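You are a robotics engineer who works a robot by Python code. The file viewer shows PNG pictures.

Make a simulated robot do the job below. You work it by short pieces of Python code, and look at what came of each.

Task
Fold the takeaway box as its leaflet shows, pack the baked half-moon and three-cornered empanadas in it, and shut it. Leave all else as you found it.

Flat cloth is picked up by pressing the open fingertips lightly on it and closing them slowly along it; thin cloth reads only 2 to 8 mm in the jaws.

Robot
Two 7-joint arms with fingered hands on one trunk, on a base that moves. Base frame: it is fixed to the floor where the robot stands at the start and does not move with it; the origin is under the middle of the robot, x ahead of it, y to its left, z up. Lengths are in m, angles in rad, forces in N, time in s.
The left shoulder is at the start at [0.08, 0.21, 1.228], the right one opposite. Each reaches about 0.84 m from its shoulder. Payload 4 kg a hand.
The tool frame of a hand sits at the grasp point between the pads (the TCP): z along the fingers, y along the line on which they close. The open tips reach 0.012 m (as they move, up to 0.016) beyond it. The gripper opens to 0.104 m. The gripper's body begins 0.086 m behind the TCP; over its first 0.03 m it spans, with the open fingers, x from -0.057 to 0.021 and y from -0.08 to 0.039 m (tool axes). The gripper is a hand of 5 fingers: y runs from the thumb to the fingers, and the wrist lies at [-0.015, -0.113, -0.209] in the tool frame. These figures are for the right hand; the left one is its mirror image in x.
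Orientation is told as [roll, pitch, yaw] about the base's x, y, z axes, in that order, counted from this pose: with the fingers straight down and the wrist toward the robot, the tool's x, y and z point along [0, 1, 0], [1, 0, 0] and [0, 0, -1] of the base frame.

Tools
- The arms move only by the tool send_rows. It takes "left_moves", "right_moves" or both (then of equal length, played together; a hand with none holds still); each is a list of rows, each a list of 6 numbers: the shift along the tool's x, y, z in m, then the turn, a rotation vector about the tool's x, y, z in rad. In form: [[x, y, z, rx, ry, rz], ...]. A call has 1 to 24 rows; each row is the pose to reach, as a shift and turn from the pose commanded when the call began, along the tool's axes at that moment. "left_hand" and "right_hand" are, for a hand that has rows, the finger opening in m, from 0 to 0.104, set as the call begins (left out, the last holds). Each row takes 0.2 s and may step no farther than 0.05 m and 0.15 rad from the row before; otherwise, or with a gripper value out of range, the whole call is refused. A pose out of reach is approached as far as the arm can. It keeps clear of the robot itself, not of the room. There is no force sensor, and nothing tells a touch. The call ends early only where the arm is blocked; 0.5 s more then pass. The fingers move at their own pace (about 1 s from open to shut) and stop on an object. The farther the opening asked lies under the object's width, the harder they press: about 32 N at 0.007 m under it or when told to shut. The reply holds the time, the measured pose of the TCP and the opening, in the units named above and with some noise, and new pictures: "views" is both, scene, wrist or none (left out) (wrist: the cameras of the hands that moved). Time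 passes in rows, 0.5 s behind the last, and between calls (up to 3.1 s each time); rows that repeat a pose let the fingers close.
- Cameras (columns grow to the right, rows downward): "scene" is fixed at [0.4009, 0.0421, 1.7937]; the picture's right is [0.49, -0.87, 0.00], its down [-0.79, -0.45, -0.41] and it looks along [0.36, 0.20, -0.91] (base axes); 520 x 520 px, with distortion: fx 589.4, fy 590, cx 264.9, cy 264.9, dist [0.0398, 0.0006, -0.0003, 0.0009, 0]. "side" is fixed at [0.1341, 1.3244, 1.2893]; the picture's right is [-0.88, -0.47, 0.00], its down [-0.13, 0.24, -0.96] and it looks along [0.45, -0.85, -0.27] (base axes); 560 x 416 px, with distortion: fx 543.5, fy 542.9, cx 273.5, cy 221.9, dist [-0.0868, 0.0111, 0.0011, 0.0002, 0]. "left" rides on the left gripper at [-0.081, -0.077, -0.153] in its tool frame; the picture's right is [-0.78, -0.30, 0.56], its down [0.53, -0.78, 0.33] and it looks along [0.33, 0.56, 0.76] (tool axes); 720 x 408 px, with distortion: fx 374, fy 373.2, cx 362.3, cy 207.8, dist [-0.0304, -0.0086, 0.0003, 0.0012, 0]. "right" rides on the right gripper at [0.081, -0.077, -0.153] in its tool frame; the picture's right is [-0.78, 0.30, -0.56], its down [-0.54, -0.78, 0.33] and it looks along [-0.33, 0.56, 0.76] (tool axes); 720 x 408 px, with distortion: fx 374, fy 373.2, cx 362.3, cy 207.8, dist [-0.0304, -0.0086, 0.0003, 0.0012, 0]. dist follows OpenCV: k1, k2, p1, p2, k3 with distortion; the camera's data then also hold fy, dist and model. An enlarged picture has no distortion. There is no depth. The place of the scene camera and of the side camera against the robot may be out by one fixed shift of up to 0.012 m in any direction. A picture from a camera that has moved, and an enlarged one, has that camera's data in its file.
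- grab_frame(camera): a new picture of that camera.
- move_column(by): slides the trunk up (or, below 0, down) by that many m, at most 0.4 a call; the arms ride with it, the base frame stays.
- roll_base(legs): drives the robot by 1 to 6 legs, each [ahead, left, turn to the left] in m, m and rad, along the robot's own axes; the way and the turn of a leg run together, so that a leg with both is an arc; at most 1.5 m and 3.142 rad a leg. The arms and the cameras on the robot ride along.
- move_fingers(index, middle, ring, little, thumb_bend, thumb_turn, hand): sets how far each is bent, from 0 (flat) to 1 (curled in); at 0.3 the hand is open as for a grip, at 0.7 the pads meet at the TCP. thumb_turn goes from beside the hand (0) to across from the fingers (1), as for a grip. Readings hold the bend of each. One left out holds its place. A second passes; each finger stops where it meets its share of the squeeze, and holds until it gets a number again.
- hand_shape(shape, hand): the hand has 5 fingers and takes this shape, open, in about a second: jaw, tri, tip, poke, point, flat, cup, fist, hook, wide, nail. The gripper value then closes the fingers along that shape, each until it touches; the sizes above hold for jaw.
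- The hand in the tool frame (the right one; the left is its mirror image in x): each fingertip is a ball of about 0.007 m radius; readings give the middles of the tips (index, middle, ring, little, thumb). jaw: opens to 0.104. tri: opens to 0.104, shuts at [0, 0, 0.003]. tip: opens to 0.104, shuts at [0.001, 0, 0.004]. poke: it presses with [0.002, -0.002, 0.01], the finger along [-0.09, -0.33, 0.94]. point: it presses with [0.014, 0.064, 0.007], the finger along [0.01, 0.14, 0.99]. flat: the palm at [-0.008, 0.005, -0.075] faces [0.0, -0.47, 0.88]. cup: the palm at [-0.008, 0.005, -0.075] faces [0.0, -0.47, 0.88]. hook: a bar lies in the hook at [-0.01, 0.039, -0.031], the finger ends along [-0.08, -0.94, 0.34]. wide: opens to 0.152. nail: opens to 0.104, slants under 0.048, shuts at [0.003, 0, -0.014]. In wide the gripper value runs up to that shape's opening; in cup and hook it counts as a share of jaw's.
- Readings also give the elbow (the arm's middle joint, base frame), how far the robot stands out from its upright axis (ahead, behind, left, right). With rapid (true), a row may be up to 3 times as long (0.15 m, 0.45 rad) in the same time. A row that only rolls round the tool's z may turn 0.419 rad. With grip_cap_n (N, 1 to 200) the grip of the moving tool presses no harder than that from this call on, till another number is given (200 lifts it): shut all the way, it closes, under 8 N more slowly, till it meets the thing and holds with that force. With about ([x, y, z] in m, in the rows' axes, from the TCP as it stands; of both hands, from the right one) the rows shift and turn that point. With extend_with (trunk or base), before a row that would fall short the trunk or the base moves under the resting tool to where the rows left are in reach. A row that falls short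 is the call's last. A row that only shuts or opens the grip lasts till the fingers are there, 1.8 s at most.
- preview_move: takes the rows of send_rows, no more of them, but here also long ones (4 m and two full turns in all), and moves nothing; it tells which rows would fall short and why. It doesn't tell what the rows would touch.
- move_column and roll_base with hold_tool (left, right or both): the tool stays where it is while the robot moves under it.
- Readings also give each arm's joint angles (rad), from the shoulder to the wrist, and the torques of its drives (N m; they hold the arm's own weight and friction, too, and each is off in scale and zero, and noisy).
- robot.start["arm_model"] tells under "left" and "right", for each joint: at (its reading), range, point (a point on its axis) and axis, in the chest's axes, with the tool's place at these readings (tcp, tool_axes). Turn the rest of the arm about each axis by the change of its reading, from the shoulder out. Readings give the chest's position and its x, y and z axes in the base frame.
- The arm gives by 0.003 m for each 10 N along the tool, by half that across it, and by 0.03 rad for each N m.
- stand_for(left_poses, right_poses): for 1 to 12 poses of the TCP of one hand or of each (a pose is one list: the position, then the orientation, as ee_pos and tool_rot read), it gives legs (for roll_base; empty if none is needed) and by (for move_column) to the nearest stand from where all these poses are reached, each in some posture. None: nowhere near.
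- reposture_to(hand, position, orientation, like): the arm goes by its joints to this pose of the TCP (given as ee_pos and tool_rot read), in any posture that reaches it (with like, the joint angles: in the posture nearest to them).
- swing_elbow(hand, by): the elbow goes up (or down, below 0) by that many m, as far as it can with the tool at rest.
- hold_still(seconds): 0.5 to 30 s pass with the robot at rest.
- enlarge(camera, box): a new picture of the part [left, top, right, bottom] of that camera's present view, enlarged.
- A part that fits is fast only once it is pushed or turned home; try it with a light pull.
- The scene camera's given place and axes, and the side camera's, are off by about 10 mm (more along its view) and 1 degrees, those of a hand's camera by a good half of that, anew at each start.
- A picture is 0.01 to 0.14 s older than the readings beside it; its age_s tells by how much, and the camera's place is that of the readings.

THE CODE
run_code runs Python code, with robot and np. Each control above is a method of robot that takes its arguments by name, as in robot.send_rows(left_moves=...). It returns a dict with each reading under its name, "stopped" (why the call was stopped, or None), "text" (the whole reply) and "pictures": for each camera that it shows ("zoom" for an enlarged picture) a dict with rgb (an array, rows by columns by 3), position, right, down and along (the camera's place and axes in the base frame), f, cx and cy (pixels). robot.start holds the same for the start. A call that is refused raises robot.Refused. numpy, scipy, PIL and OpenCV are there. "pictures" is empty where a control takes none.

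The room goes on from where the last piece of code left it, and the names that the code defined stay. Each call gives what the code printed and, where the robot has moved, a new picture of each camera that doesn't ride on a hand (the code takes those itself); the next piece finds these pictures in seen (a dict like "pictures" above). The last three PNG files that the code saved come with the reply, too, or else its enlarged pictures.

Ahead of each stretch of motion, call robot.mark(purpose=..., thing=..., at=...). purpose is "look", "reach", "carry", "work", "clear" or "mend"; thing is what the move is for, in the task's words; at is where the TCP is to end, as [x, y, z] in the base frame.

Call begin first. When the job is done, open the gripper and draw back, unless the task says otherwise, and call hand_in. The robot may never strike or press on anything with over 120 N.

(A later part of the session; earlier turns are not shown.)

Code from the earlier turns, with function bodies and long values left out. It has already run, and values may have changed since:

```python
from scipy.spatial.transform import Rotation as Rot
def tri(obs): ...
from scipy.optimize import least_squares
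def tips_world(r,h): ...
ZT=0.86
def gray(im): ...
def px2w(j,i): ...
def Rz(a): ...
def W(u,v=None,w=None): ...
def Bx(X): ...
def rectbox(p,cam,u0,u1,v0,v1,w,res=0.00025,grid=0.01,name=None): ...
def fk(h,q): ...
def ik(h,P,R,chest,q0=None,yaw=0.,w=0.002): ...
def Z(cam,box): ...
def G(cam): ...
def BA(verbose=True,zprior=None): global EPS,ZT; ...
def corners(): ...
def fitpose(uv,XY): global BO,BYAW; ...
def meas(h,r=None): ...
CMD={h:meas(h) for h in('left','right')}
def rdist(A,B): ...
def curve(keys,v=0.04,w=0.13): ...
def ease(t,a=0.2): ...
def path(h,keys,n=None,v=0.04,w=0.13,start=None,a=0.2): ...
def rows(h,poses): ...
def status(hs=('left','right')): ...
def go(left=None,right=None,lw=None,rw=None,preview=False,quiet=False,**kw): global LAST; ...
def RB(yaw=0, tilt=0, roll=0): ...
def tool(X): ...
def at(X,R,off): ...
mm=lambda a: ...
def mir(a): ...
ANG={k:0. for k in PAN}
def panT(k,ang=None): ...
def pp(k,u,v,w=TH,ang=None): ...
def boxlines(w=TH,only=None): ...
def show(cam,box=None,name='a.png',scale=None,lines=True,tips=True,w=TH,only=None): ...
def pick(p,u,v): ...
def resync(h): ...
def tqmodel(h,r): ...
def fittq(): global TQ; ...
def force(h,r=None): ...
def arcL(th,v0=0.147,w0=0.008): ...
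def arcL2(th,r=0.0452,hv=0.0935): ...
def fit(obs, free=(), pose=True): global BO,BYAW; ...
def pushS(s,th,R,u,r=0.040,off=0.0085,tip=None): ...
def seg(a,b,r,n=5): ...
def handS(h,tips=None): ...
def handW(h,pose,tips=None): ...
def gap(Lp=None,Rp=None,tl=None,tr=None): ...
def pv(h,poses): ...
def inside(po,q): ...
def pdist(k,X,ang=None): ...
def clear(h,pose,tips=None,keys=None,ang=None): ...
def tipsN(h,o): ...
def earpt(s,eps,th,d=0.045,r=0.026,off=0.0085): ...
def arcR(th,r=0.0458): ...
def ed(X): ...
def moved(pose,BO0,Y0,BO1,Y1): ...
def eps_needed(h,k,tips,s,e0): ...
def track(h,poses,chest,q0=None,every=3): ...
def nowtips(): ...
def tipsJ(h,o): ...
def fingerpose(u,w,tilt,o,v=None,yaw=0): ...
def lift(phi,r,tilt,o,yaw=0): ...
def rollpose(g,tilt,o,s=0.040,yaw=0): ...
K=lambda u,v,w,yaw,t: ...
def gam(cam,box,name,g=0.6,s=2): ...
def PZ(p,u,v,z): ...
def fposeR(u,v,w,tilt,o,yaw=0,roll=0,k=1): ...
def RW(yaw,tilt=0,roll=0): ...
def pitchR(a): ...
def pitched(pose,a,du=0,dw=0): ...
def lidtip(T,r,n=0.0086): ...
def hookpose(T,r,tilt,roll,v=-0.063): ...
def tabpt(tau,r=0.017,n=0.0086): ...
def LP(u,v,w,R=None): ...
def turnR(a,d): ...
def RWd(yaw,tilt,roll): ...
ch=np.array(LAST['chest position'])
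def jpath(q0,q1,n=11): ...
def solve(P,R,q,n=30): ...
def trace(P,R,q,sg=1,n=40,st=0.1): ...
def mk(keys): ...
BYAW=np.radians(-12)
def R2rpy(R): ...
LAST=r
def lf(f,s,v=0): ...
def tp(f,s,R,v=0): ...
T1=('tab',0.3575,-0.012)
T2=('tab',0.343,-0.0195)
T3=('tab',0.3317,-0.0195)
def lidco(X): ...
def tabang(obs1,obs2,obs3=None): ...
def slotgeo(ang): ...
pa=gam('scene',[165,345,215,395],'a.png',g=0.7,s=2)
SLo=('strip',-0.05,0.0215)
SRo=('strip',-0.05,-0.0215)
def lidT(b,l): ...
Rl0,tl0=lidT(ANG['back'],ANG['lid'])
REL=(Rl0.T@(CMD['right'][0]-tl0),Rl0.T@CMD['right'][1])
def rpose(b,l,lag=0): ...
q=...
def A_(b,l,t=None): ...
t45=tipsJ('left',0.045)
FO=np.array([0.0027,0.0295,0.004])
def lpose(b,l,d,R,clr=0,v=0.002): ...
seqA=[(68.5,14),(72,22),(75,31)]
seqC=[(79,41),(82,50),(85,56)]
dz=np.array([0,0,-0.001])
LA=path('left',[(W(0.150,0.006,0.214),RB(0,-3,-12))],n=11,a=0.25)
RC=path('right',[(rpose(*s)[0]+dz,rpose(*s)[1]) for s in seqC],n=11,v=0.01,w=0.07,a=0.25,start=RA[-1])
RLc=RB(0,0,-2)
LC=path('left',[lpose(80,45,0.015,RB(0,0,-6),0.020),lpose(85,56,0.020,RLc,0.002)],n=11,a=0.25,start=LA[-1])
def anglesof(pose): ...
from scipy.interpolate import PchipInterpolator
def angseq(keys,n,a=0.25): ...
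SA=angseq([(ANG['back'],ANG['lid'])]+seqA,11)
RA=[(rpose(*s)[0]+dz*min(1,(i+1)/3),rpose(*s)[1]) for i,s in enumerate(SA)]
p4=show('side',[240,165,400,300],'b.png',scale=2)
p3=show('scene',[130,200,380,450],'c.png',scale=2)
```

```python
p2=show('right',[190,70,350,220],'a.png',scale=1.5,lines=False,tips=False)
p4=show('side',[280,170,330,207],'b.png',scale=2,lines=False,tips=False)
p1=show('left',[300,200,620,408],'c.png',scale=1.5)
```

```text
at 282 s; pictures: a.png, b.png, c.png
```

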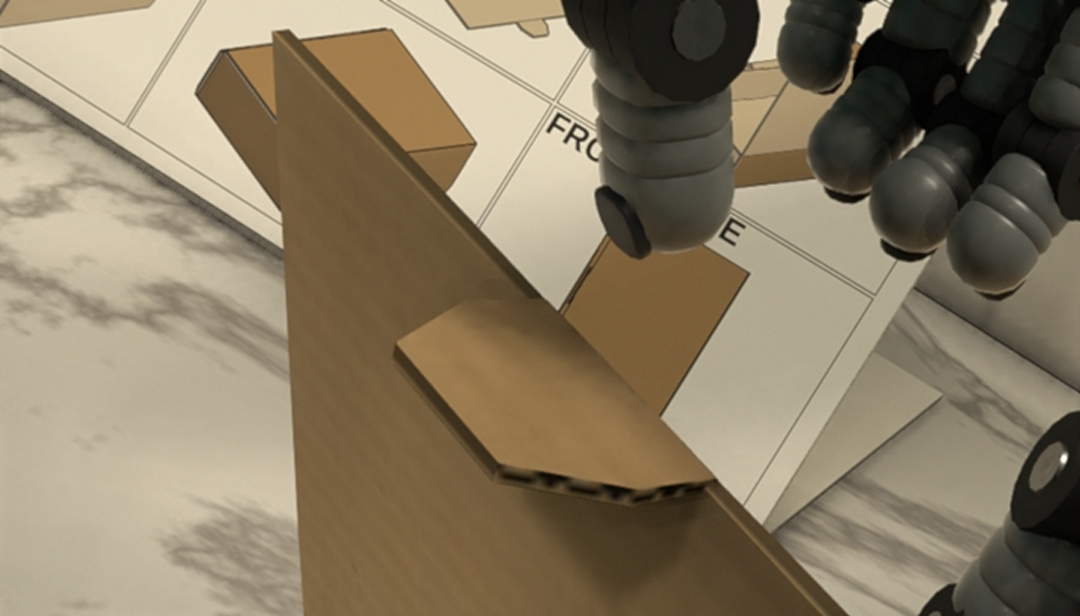

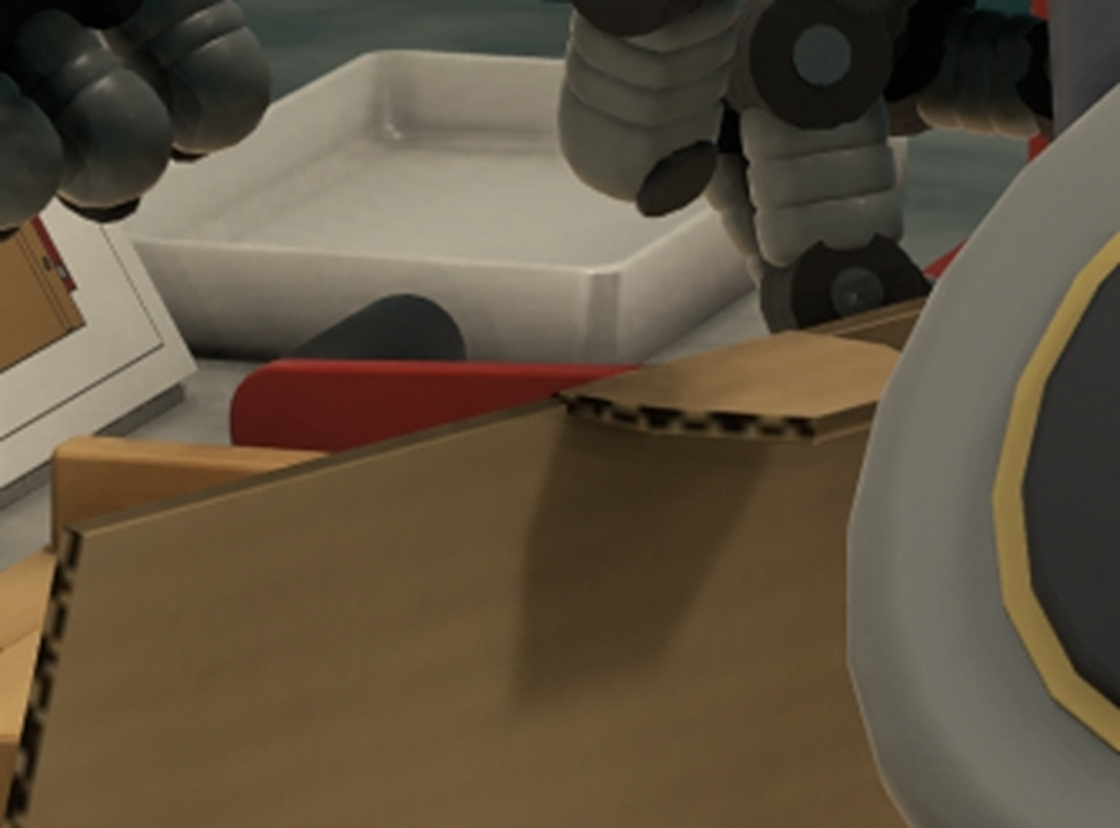

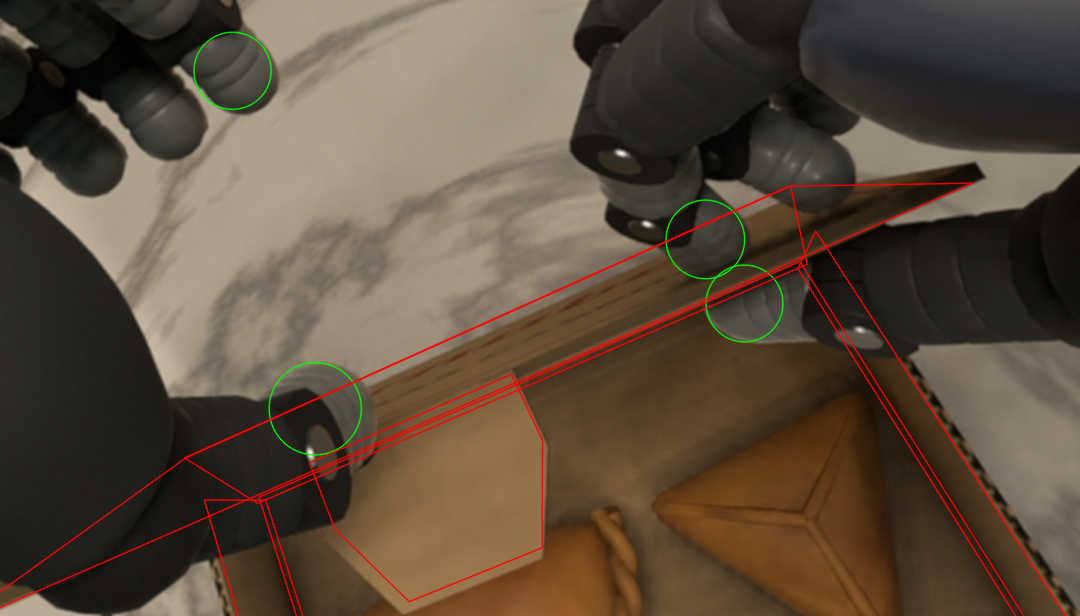

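```python
T3L=('tab',0.3317,0.0195); T2L=('tab',0.343,0.0195)
fit([(p2,{T1:(501,465,0),T2:(639,489,0),'tabL':(396,344,0),T3:(714,479,0),T3L:(541,298,0),'lidL':(273,34)}),
     (p4,{'tabL':(815,418,0),T3L:(556,394,0),'lidL':(80,532),T2L:(645,405,0)}),
     (p1,{T1:(545,556,0),T2:(548,445,0),'tabL':(404,613,0),T3:(513,372,0),'lidR':(986,178)})],free=('back','lid','tab'),pose=False)
a=tri([pick(p2,396,344),pick(p4,815,418)]); b=tri([pick(p2,541,298),pick(p4,556,394)]); d=Bx(a[0])-Bx(b[0]); print(d*1e3,np.degrees(np.arctan2(d[2],d[0]))%360,a[1],b[1])
a=tri([pick(p2,501,465),pick(p1,545,556)]); b=tri([pick(p2,714,479),pick(p1,513,372)]); d=Bx(a[0])-Bx(b[0]); print(d*1e3,np.degrees(np.arctan2(d[2],d[0]))%360,a[1],b[1])
```

```text
box [0.5204 0.2264 0.8497] -11.43 {'sL': np.float64(88.8), 'sR': np.float64(87.4), 'eL': 98, 'eR': 99, 'front': np.float64(85.6), 'strip': 90, 'inner': 90, 'back': np.float64(80.6), 'lid': np.float64(23.3), 'tab': np.float64(78.7)} res {('tab', 0.3575, -0.012): 1.4, ('tab', 0.343, -0.0195): 1.7, 'tabL': 1.1, ('tab', 0.3317, -0.0195): 1.1, ('tab', 0.3317, 0.0195): 1.1, 'lidL': 1.7, ('tab', 0.343, 0.0195): 1.5, 'lidR': 1.4}
[-25.9978  -8.6407  -0.5073] 181.11777572492215 [0.000555557794671651, 0.0005555577946714929] [0.0004853898342514445, 0.0004853898342517619]
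[-26.3027   7.3212  -0.2383] 180.51916036746405 [0.0003117830758387003, 0.00031178307583883314] [0.00017971256736088403, 0.00017971256736093466]
at 282 s; pictures: none, as the robot has not moved
```

```python
ANG['tab']=77
for dx in(-0.15,-0.17):
    for h in('left','right'):
        q,e,pts=ik(h,*CMD[h],ch+[dx,0,0],np.array(LAST[h+'_joint angles']),yaw=0.007); print(dx,h,q.round(2),round(e,4))
    q=np.array(LAST['left_joint angles'])
    for p in [lpose(85,56,0.02,RB(0,5,-2)),lpose(88,70,0.022,RB(0,15,-2)),lpose(90,80,0.025,RB(0,23,-2)),lpose(90,90,0.025,RB(0,15,-2))]:
        q,e,pts=ik('left',*p,ch+[dx,0,0],q,yaw=0.007); print('   ',q.round(2),round(e,4),pts[3].round(2))
print(LAST['text'])
```

```text
-0.15 left [ 0.06  1.37 -0.72  0.74  0.79 -1.3   0.3 ] 0.0001
-0.15 right [ 0.05  0.77 -0.2   1.23  0.74 -1.01 -0.31] 0.0
    [ 0.34  0.92 -0.98  1.55  0.45 -1.39  0.58] 0.0 [0.26 0.47 1.04]
    [ 0.49  0.67 -1.11  1.72  0.19 -1.19  0.59] 0.0 [0.19 0.48 0.99]
    [ 0.63  0.46 -1.2   1.75 -0.02 -0.95  0.57] 0.0 [0.14 0.47 0.96]
    [ 0.56  0.55 -1.17  1.7   0.1  -1.08  0.57] 0.0 [0.16 0.47 0.97]
-0.17 left [ 0.    1.43 -0.7   0.57  0.81 -1.24  0.23] 0.0001
-0.17 right [ 0.03  0.83 -0.19  1.12  0.76 -0.98 -0.35] 0.0
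    [ 0.31  0.96 -0.96  1.47  0.47 -1.35  0.55] 0.0 [0.25 0.47 1.05]
    [ 0.45  0.72 -1.07  1.64  0.22 -1.16  0.58] 0.0 [0.19 0.48 1.  ]
    [ 0.56  0.52 -1.15  1.68  0.01 -0.93  0.58] 0.0 [0.13 0.47 0.96]
    [ 0.51  0.6  -1.12  1.62  0.14 -1.05  0.56] 0.0 [0.16 0.47 0.98]
clock: 281.7
left_ee_pos: [0.669, 0.2032, 1.063]
left_tool_rot: [-0.208, 0.06, -0.201]
left_width: 0.0453
left_shape: jaw
left_bend: [0.53, 0.53, 0.53, 0.53, 0.51, 1.0]
left_fingertips: [[-0.0054, 0.0303, 0.0034], [0.0111, 0.0305, 0.0032], [0.0281, 0.0298, 0.0006], [0.0424, 0.0325, -0.0123], [0.0003, -0.0301, 0.0028]]
left_joint angles: [0.281, 1.084, -0.789, 1.567, 0.719, -1.651, 0.646]
left_joint torques: [-0.3, 11.77, 4.07, 2.98, -0.35, 0.94, -0.04]
left_elbow: [0.4395, 0.4624, 1.0775]
right_ee_pos: [0.6388, 0.1417, 1.0152]
right_tool_rot: [0.288, -0.449, 0.46]
right_width: 0.0003
right_shape: fingers
right_bend: [0.75, 0.8, 0.78, 1.0, 0.65, 0.97]
right_fingertips: [[0.0045, -0.002, -0.0043], [-0.0106, -0.0102, -0.015], [-0.0248, -0.009, -0.0148], [-0.0367, -0.0095, -0.0671], [0.0079, -0.0155, 0.0037]]
right_joint angles: [0.096, 0.365, -0.251, 1.885, 0.599, -1.203, -0.131]
right_joint torques: [0.19, 5.46, 0.52, 2.38, -0.38, 0.1, -0.31]
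right_elbow: [0.2845, -0.0577, 0.9441]
left joints allow a turn about the tool's z of: [2.094, -2.094]
right joints allow a turn about the tool's z of: [4.014, -3.316]
trunk travel left (down, up): [-0.604, 0.236]
robot x, y, heading: [0.1151, 0.1652, 0.007]
stands out: [0.623, 0.27, 0.367, 0.28]
chest position: [0.1175, 0.1664, 1.2295]
chest axes: [[1.0, 0.0015, -0.0018], [-0.0015, 1.0, -0.0001], [0.0018, 0.0001, 1.0]]
at 282 s; pictures: none, as the robot has not moved
```

```python
before={h:meas(h) for h in('left','right')}
robot.mark(purpose='work',thing="the box's lid",at=[float(x) for x in CMD['right'][0]])
r=robot.roll_base(legs=[[-0.14,0,0]],hold_tool='both'); LAST=r
print(r['stopped']); print(r['text'])
status(); print(force('right'),force('left'))
ch=np.array(LAST['chest position']) if 'chest position' in LAST else ch
print(ch)
```

```text
None
clock: 285.3
left_ee_pos: [0.6687, 0.2034, 1.0639]
left_tool_rot: [-0.208, 0.06, -0.201]
left_width: 0.0453
left_shape: jaw
left_bend: [0.53, 0.53, 0.53, 0.53, 0.51, 1.0]
left_fingertips: [[-0.0054, 0.0303, 0.0034], [0.0111, 0.0305, 0.0032], [0.0281, 0.0298, 0.0006], [0.0424, 0.0325, -0.0123], [0.0003, -0.0301, 0.0028]]
left_joint angles: [0.089, 1.337, -0.723, 0.838, 0.78, -1.349, 0.347]
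left_joint torques: [-0.47, 15.96, 3.34, 4.18, 0.02, 0.9, -0.03]
left_elbow: [0.3426, 0.4143, 1.1433]
right_ee_pos: [0.6417, 0.1414, 1.0135]
right_tool_rot: [0.287, -0.449, 0.461]
right_width: 0.0003
right_shape: fingers
right_bend: [0.75, 0.8, 0.78, 1.0, 0.65, 0.97]
right_fingertips: [[0.0045, -0.002, -0.0043], [-0.0106, -0.0102, -0.015], [-0.0248, -0.009, -0.0148], [-0.0367, -0.0095, -0.0671], [0.0079, -0.0155, 0.0037]]
right_joint angles: [0.054, 0.749, -0.216, 1.29, 0.73, -1.031, -0.278]
right_joint torques: [-0.1, 11.04, 0.7, 4.42, 0.1, 0.54, -0.11]
right_elbow: [0.247, -0.0576, 0.9963]
trunk travel left (down, up): [-0.603, 0.237]
robot x, y, heading: [-0.0232, 0.1651, -0.0]
stands out: [0.763, 0.27, 0.323, 0.278]
chest position: [-0.0203, 0.1649, 1.2273]
chest axes: [[1.0, 0.0014, -0.003], [-0.0014, 1.0, 0.0001], [0.003, -0.0001, 1.0]]
left box [149.9   6.9 214.2] dev mm [0.1 0.9 0.2] rot [ 0.003  0.007 -0.002] w 0.0453 tips(box) [[180.0, 0.8, 210.2], [119.7, 6.6, 213.3]] tq [-0.47, 15.96, 3.34, 4.18, 0.02, 0.9, -0.03]
right box [135.8 -59.2 163.8] dev mm [2.3 0.8 1.7] rot [-0.     0.     0.002] w 0.0003 tips(box) [[130.6, -59.3, 167.8], [119.9, -60.6, 155.9]] tq [-0.1, 11.04, 0.7, 4.42, 0.1, 0.54, -0.11]
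[-0.4 -0.   3.7] [-0.3 -0.5 -1.3]
[-0.0203  0.1649  1.2273]
at 285 s; pictures: scene, side
```

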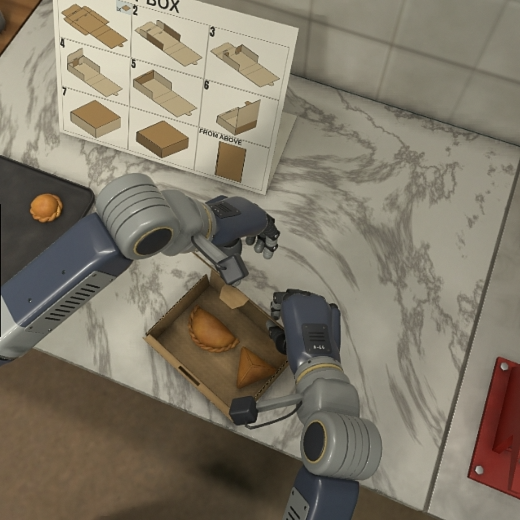

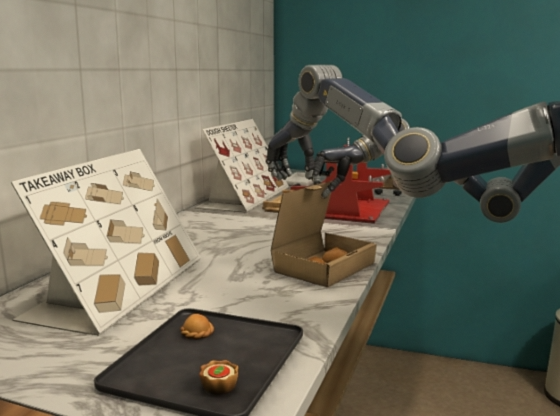

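```python
CMD['right']=(CMD['right'][0]+[0.002,0,0],CMD['right'][1])
ANG['back'],ANG['lid']=76.5,26.5
p3=show('scene',[130,200,380,450],'c.png',scale=2)
p4=show('side',[240,145,400,300],'b.png',scale=2)
p2=show('right',None,'a.png',scale=1.5)
SC=angseq([(74.5,30.5),(79,41),(82,50),(84,57)],11)
off0=CMD['right'][0]-rpose(74.5,30.5)[0]; print(off0)
RC=[(rpose(*s)[0]+off0*(1-(i+1)/11)+dz*0.0,rpose(*s)[1]) for i,s in enumerate(SC)]
RLc=RB(0,3,-2)
LC=path('left',[lpose(80,45,0.015,RB(0,0,-6),0.020),lpose(84,57,0.022,RLc,0.004)],n=11,a=0.25)
print(gap(LC,RC,tl=t45),[clear('left',l_,t45,['lid','tab'],A_(*x)) for l_,x in zip(LC,SC)])
r=go(left=LC,right=RC,preview=True)
```

```text
[-0.0003  0.0005 -0.0013]
[42. 42. 41. 39. 38. 36. 35. 34. 32. 30. 30.] [{'lid': 18.3, 'tab': 17.1}, {'lid': 16.5, 'tab': 15.2}, {'lid': 14.3, 'tab': 12.4}, {'lid': 12.6, 'tab': 9.7}, {'lid': 12.2, 'tab': 7.7}, {'lid': 13.4, 'tab': 6.4}, {'lid': 15.8, 'tab': 5.8}, {'lid': 13.6, 'tab': 5.4}, {'lid': 7.3, 'tab': 5.5}, {'lid': 3.4, 'tab': 6.4}, {'lid': 2.1, 'tab': 6.9}]
11 rows: every row is in reach
left fingertips at the last pose, as now bent (base frame): [[0.583, 0.208, 0.986], [0.587, 0.225, 0.985], [0.59, 0.241, 0.988], [0.594, 0.255, 1.0], [0.526, 0.226, 0.984]]
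right fingertips at the last pose, as now bent (base frame): [[0.565, 0.156, 0.985], [0.562, 0.136, 0.988], [0.571, 0.124, 0.992], [0.54, 0.097, 1.025], [0.562, 0.155, 0.97]]
at 285 s; pictures: scene, side, c.png, b.png, a.png
```

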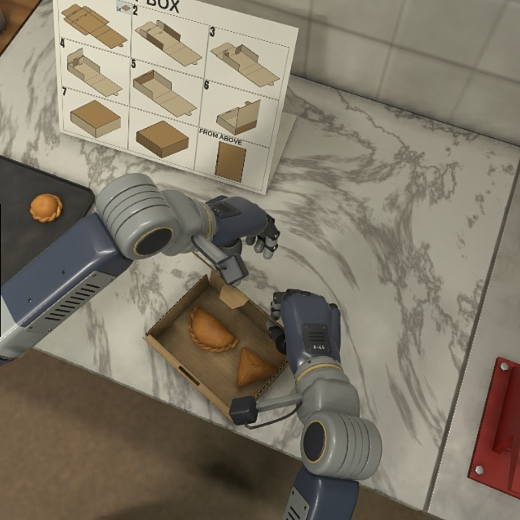

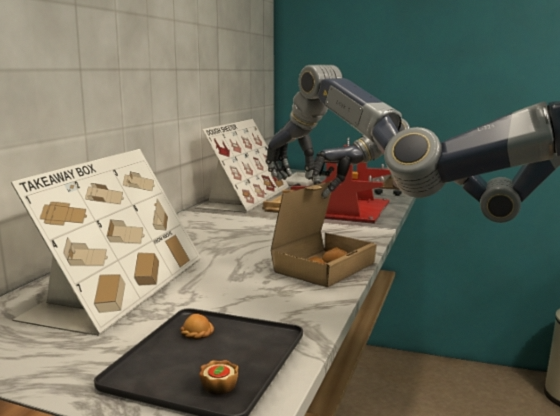

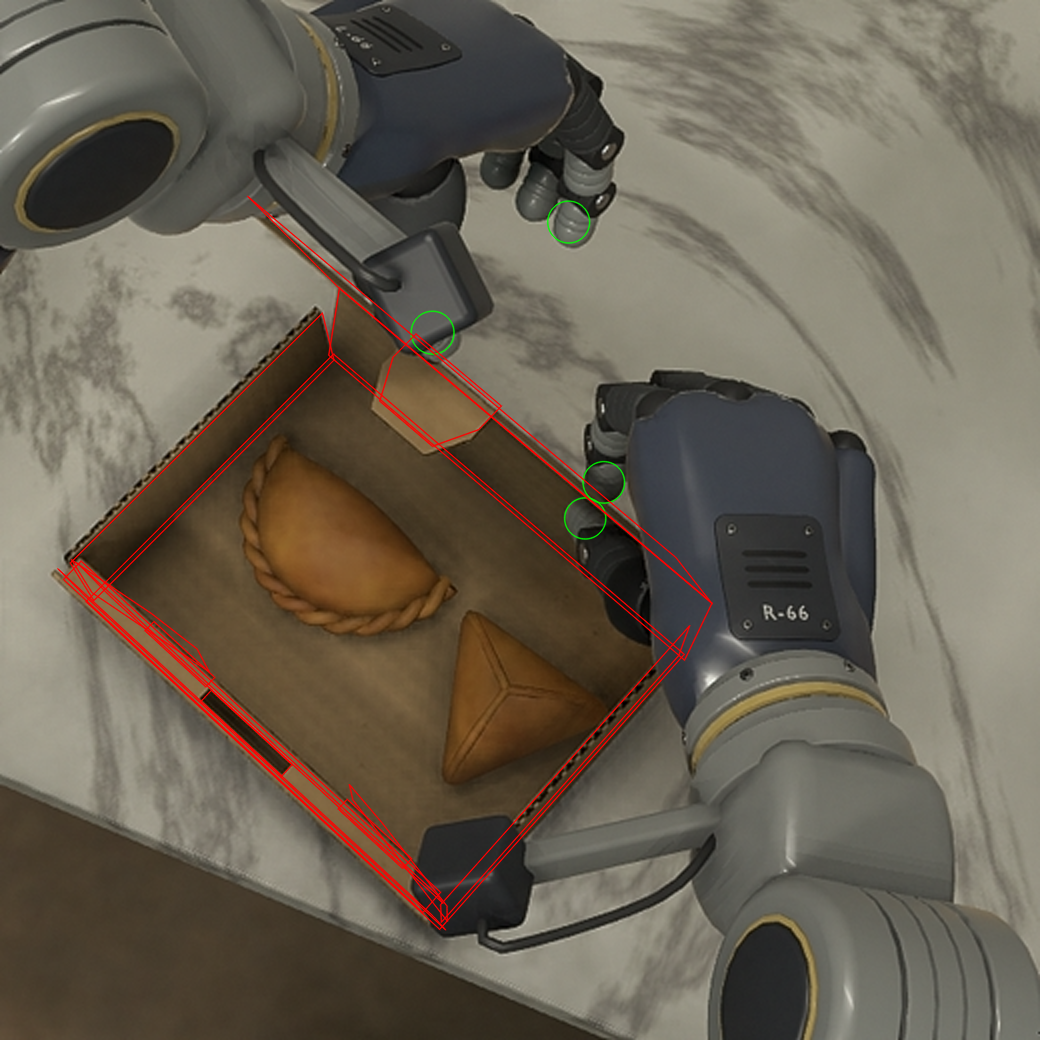

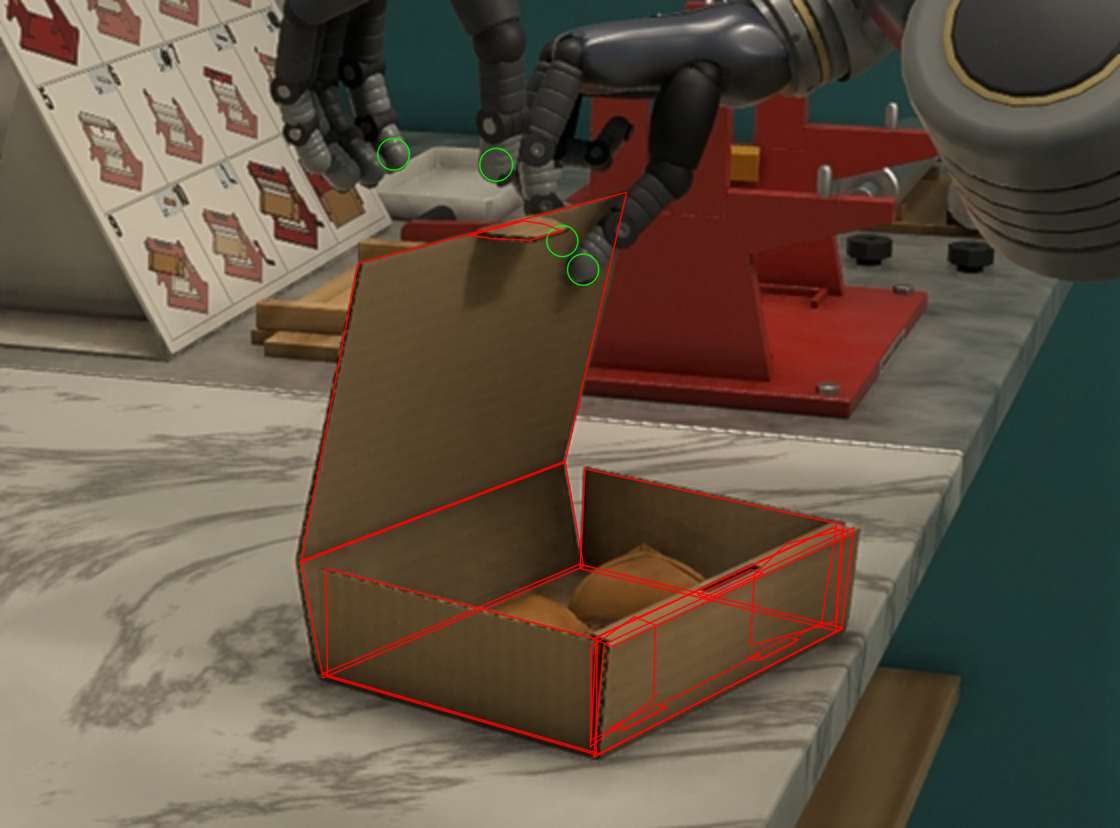

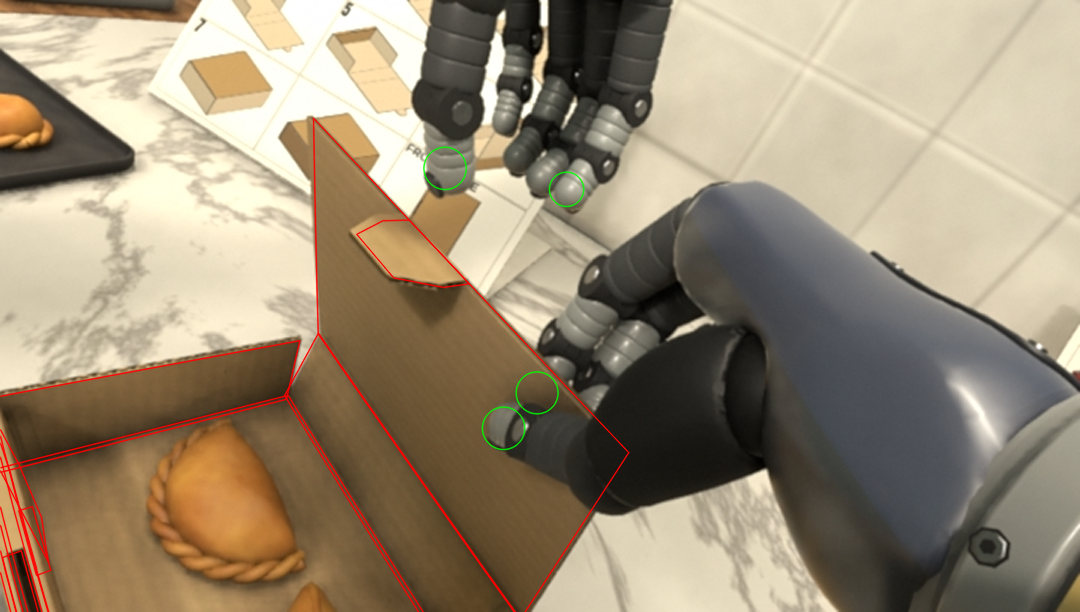

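```python
robot.mark(purpose='work',thing="the box's lid",at=[float(x) for x in RC[-1][0]])
r=go(left=LC,right=RC)
ANG['back'],ANG['lid']=84,56
print(force('right'),force('left'),LAST['right_fingertips'],LAST['right_joint angles'],LAST['left_joint angles'])
p2=show('right',None,'a.png',scale=1.5)
p4=show('side',[250,185,400,297],'b.png',scale=2)
p1=show('left',None,'c.png',scale=1.5)
```

```text
left box [ 36.2  -0.5 139. ] dev mm [0.  0.1 1.3] rot [0.004 0.007 0.002] w 0.0453 tips(box) [[66.6, -6.0, 137.2], [6.2, -0.3, 134.9]] tq [0.0, 10.86, 4.13, 4.38, -0.49, 0.82, -0.04]
right box [ 64.9 -60.  134.9] dev mm [-0.5  0.6  3.3] rot [0.002 0.005 0.002] w 0.0002 tips(box) [[58.8, -59.1, 136.1], [56.4, -61.4, 119.4]] tq [0.97, 7.72, 0.6, 5.08, 0.27, 0.93, -0.08]
[-0.9  1.   2.6] [-0.1 -0.9 -1.4] [[0.0047, -0.0007, -0.0041], [-0.0106, -0.0102, -0.015], [-0.0248, -0.009, -0.0148], [-0.0367, -0.0095, -0.0671], [0.0079, -0.0155, 0.0037]] [0.113, 0.234, -0.351, 1.625, 0.944, -0.459, -1.002] [0.326, 0.939, -0.949, 1.559, 0.464, -1.457, 0.574]
at 288 s; pictures: scene, side, a.png, b.png, c.png
```

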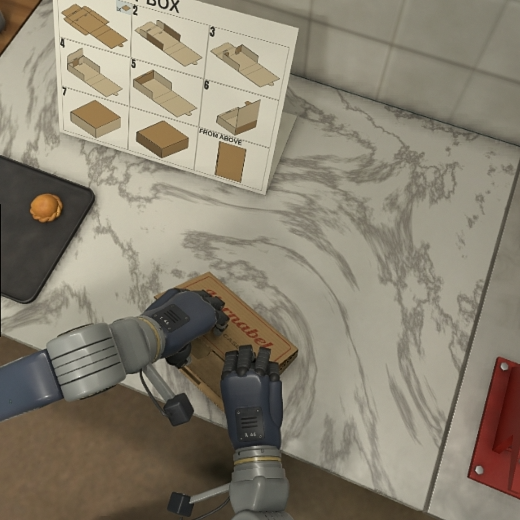

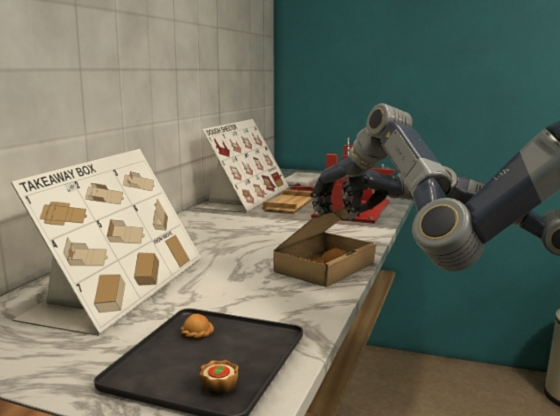

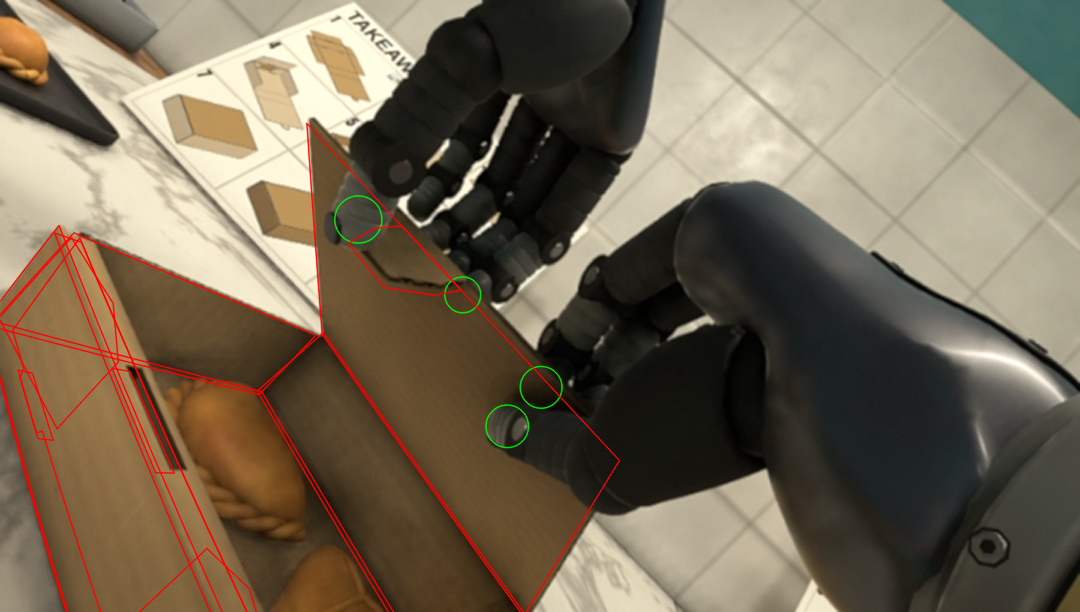

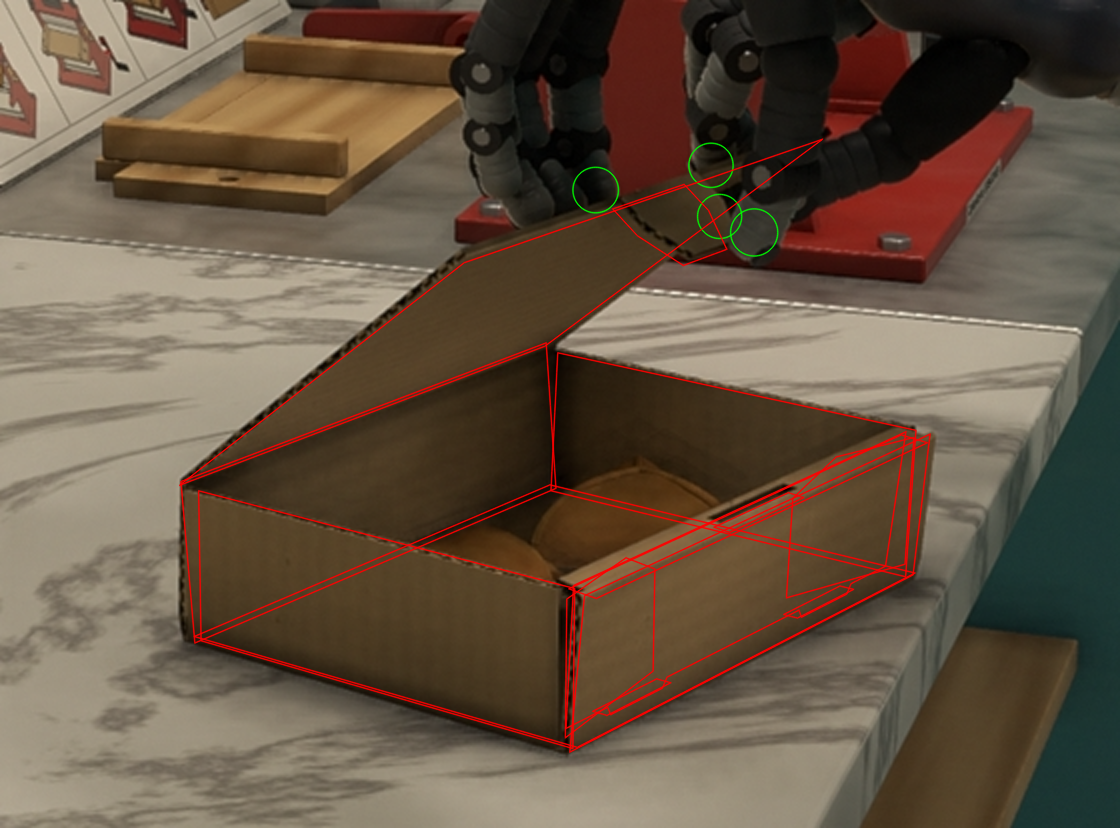

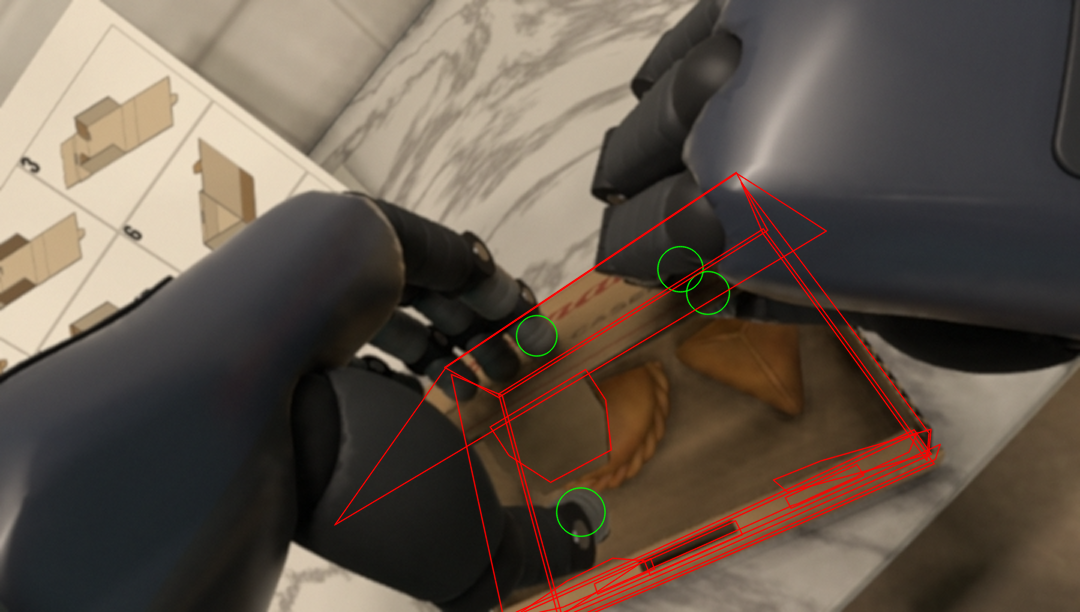

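```python
p3=show('scene',[130,240,330,440],'a.png',scale=2,lines=False,tips=False)
p4=show('side',[265,200,385,290],'b.png',scale=2,lines=False,tips=False)
p2=show('right',[0,60,360,408],'c.png',scale=1.5,lines=False,tips=False)
```

```text
at 288 s; pictures: a.png, b.png, c.png
```

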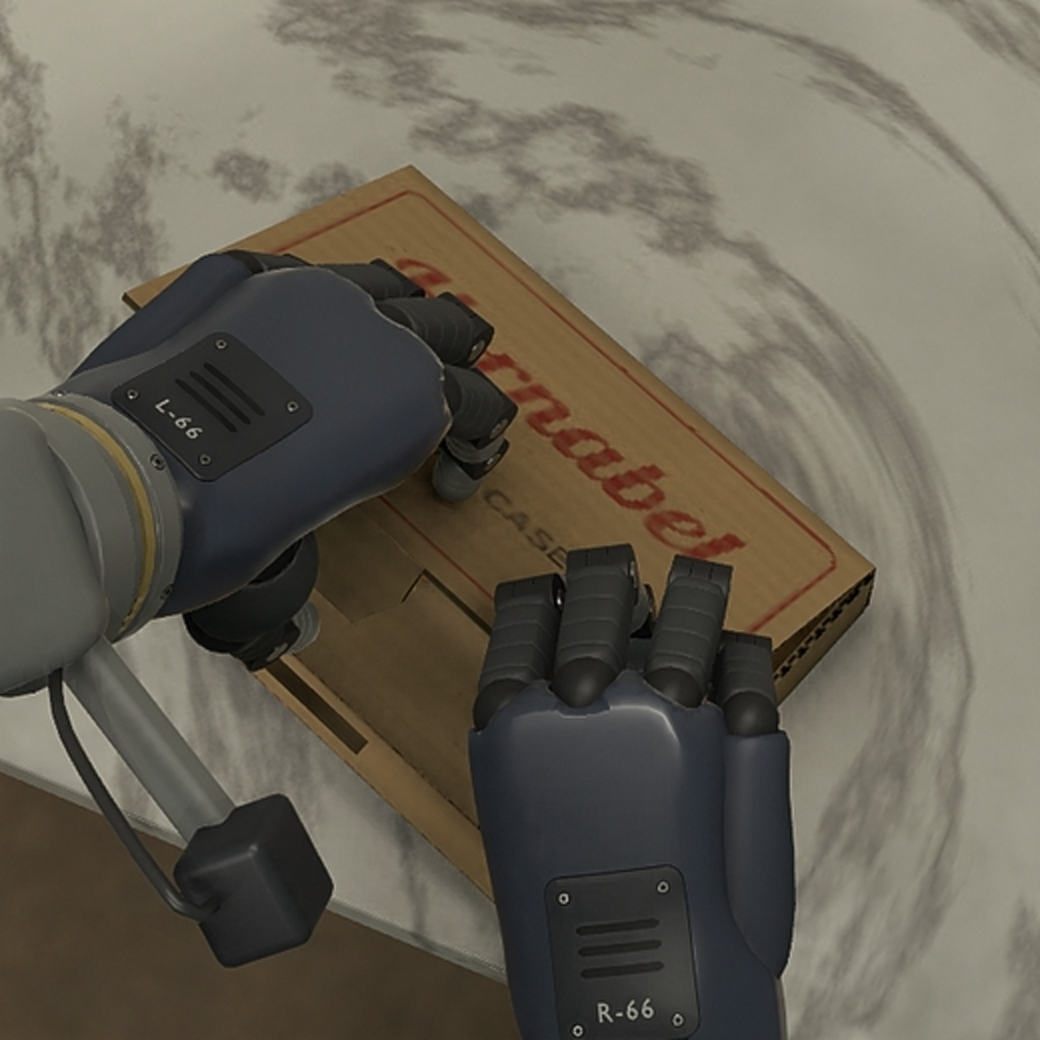

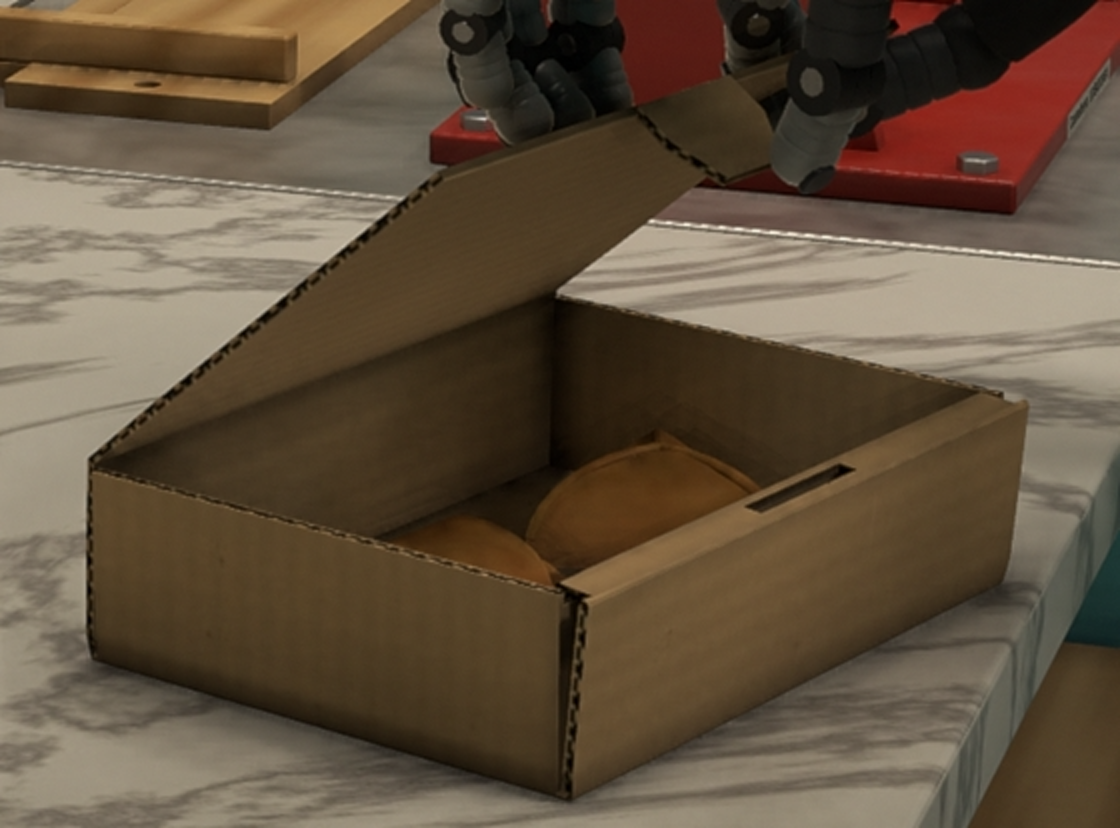

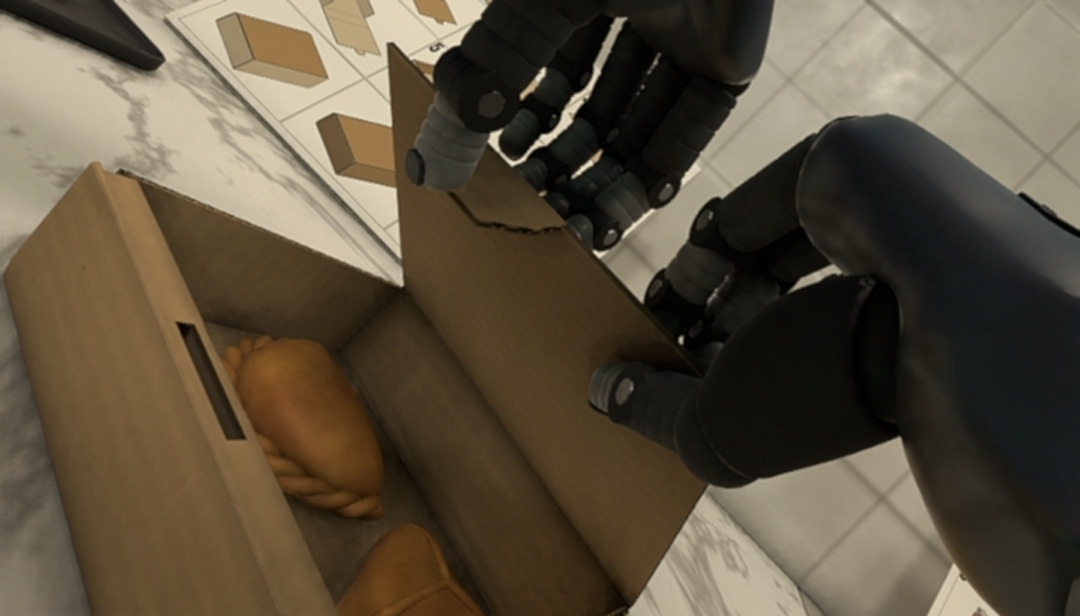

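```python
SLi=('strip',-0.0553,0.0215);SRi=('strip',-0.0553,-0.0215)
LBL=('lid',0.194,0.0975);LBR=('lid',0.194,-0.0975)
fit([(p3,{LBL:(410,166,0),LBR:(875,569,0),'lidL':(123,295,0),SRi:(367,740,0),SRo:(354,754,0),T1:(354,623,0),T3:(424,571,0)}),
     (p4,{LBL:(88,458,0),'lidL':(441,170,0),'frontL':(590,597,0),'frontR':(1029,402,0),SLi:(745,508,0),SLo:(760,513,0),SRi:(841,464,0),SRo:(856,469,0),'tabL':(727,177,0),T3L:(636,107,0),('front',0,0.0975):(573,798,0)}),
     (p2,{SLo:(176,322,0),SLi:(193,324,0),SRo:(227,441,0),SRi:(246,439,0),'lidL':(388,46),T1:(477,219,0),T3:(566,226,0)})],free=('back','lid','tab','front'))
print('edge',[round(ed(W(-0.005,v,0))*1e3) for v in(0.0975,-0.0975)])
print('slot',[np.round(Bx(pp(*k,0))*1e3,1).tolist() for k in(SLo,SLi)])
tl=np.array(LAST['left_fingertips']); print(clear('left',meas('left'),tl,['lid','tab']))
def camview(h,pose,X):
    s=1 if h=='right' else -1; P,R=pose; c=P+R@np.array([0.081*s,-0.077,-0.153])
    rt=R@np.array([-0.78,0.30*s,-0.56*s]); dn=R@np.array([-0.54*s,-0.78,0.33]); al=R@np.array([-0.33*s,0.56,0.76]); d=X-c
    return np.round([362+374*(d@rt)/(d@al),208+374*(d@dn)/(d@al)]),np.round(Bx(c)*1e3)
tR45=tipsJ('right',0.045)
Lend=[lpose(90,55,0.022,RB(0,5,-2)),lpose(90,70,0.022,RB(0,15,-2)),lpose(90,80,0.025,RB(0,23,-2)),lpose(90,90,0.025,RB(0,15,-2))]
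print(np.degrees(R2rpy(Rz(-BYAW)@CMD['right'][1])))
for P_,R_ in [(W(0.045,-0.150,0.135),CMD['right'][1]),(W(0.04,-0.150,0.12),RB(62,38,-5)),(W(0.05,-0.150,0.10),RB(55,30,0)),(W(0.045,-0.150,0.11),RB(50,25,0))]:
    p=(P_,R_); q,e,pts=ik('right',*p,ch,np.array(LAST['right_joint angles']))
    print(camview('right',p,W(0,0,0.055)),gap(Lend,[p],tl=t45,tr=tR45),min(clear('right',p,tR45,['lid'],A_(90,l))['lid'] for l in(50,60,70,80,90)),q.round(2))
```

```text
box [0.522  0.2257 0.8497] -11.96 {'sL': np.float64(88.8), 'sR': np.float64(87.4), 'eL': 98, 'eR': 99, 'front': np.float64(86.5), 'strip': 90, 'inner': 90, 'back': np.float64(89.6), 'lid': np.float64(49.6), 'tab': np.float64(78.0)} res {('lid', 0.194, 0.0975): 1.3, ('lid', 0.194, -0.0975): 0.8, 'lidL': 1.0, ('strip', -0.0553, -0.0215): 0.3, ('strip', -0.05, -0.0215): 0.8, ('tab', 0.3575, -0.012): 0.2, ('tab', 0.3317, -0.0195): 1.0, 'frontL': 1.4, 'frontR': 0.6, ('strip', -0.0553, 0.0215): 0.6, ('strip', -0.05, 0.0215): 1.0, 'tabL': 0.3, ('tab', 0.3317, 0.0195): 1.1, ('front', 0, 0.0975): 0.3}
edge [73, 7]
slot [[-1.6, 21.5, 51.5], [3.7, 21.5, 51.8]]
{'lid': 4.0, 'tab': 6.7}
[-16.5212 -49.8658  59.2492]
(array([ 71., 172.]), array([-133., -212.,  156.])) [103. 105.  93.  95.] 27.4 [ 0.29  0.09 -0.22  1.76  1.2  -0.72 -1.28]
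(array([165., 165.]), array([-114., -238.,  187.])) [103. 100. 102. 104.] 19.0 [ 0.36  0.28 -0.26  1.68  1.09 -1.08 -1.02]
(array([163., 128.]), array([ -98., -221.,  194.])) [104. 102. 100.  98.] 19.7 [ 0.33  0.34 -0.28  1.64  0.91 -1.1  -0.81]
(array([153., 129.]), array([-103., -201.,  216.])) [96. 77. 82. 79.] 19.4 [ 0.27  0.36 -0.28  1.73  0.71 -1.15 -0.59]
at 288 s; pictures: none, as the robot has not moved
```

```python
FO=np.array([0.0028,0.0304,0.0033])
x=np.array(Bx(tips_world(LAST,'left')[0])); R_,t_=panT('lid'); print('finger in lid frame',((x-t_)@R_*1e3).round(1))
Rret=(W(0.045,-0.158,0.122),RB(60,37,-5))
R0_=CMD['right']
Rr1=[R0_]*2+path('right',[(R0_[0]+Rz(BYAW)@[-0.008,-0.05,0.002],R0_[1]),Rret],n=7,a=0.25)
L1=path('left',[lpose(90,49.8,0.023,RB(0,4,-2),0.0005)],n=2)
L1+=[L1[-1]]*3
n=12
for i in range(n):
    s=ease((i+1)/n,0.3); L1.append(lpose(90,49.8+s*(77.3-49.8),0.023+0.002*s,RB(0,4+16*s,-2),0.0005*(1-s)))
print(gap(L1,Rr1,tl=t45,tr=tR45))
for i,p in enumerate(Rr1): print(i,np.round(Bx(p[0])*1e3),clear('right',p,tR45,['lid','sR'],A_(90,49.6+max(0,i-5)*1.5)))
print(clear('left',L1[-1],tl,['lid','tab','front','strip'],A_(90,77.3)),np.round(Bx(L1[-1][0])*1e3,1))
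r=go(left=L1,right=Rr1,preview=True)
```

```text
finger in lid frame [308.1  -5.1 -11.3]
[ 18.  18.  26.  49.  70.  88. 101. 109. 110. 109. 109. 109. 109. 109. 110. 110. 110.]
0 [ 64. -60. 132.] {'lid': 2.3, 'sR': 52.7}
1 [ 64. -60. 132.] {'lid': 2.3, 'sR': 52.7}
2 [ 63. -69. 132.] {'lid': 2.6, 'sR': 50.5}
3 [ 59. -93. 133.] {'lid': 10.4, 'sR': 50.5}
4 [  55. -115.  134.] {'lid': 15.7, 'sR': 57.3}
5 [  52. -133.  132.] {'lid': 14.9, 'sR': 66.7}
6 [  48. -148.  128.] {'lid': 22.7, 'sR': 76.3}
7 [  46. -156.  124.] {'lid': 27.8, 'sR': 82.5}
8 [  45. -158.  122.] {'lid': 29.4, 'sR': 83.2}
{'lid': -0.1, 'tab': 11.9, 'front': 16.8, 'strip': 16.8} [ 4.7 -0.7 78.9]
17 rows: every row is in reach
left fingertips at the last pose, as now bent (base frame): [[0.553, 0.213, 0.936], [0.557, 0.23, 0.935], [0.559, 0.247, 0.938], [0.56, 0.261, 0.95], [0.499, 0.231, 0.916]]
right fingertips at the last pose, as now bent (base frame): [[0.526, 0.063, 0.977], [0.527, 0.043, 0.981], [0.538, 0.033, 0.983], [0.521, 0.004, 1.025], [0.52, 0.06, 0.963]]
at 288 s; pictures: scene, side
```

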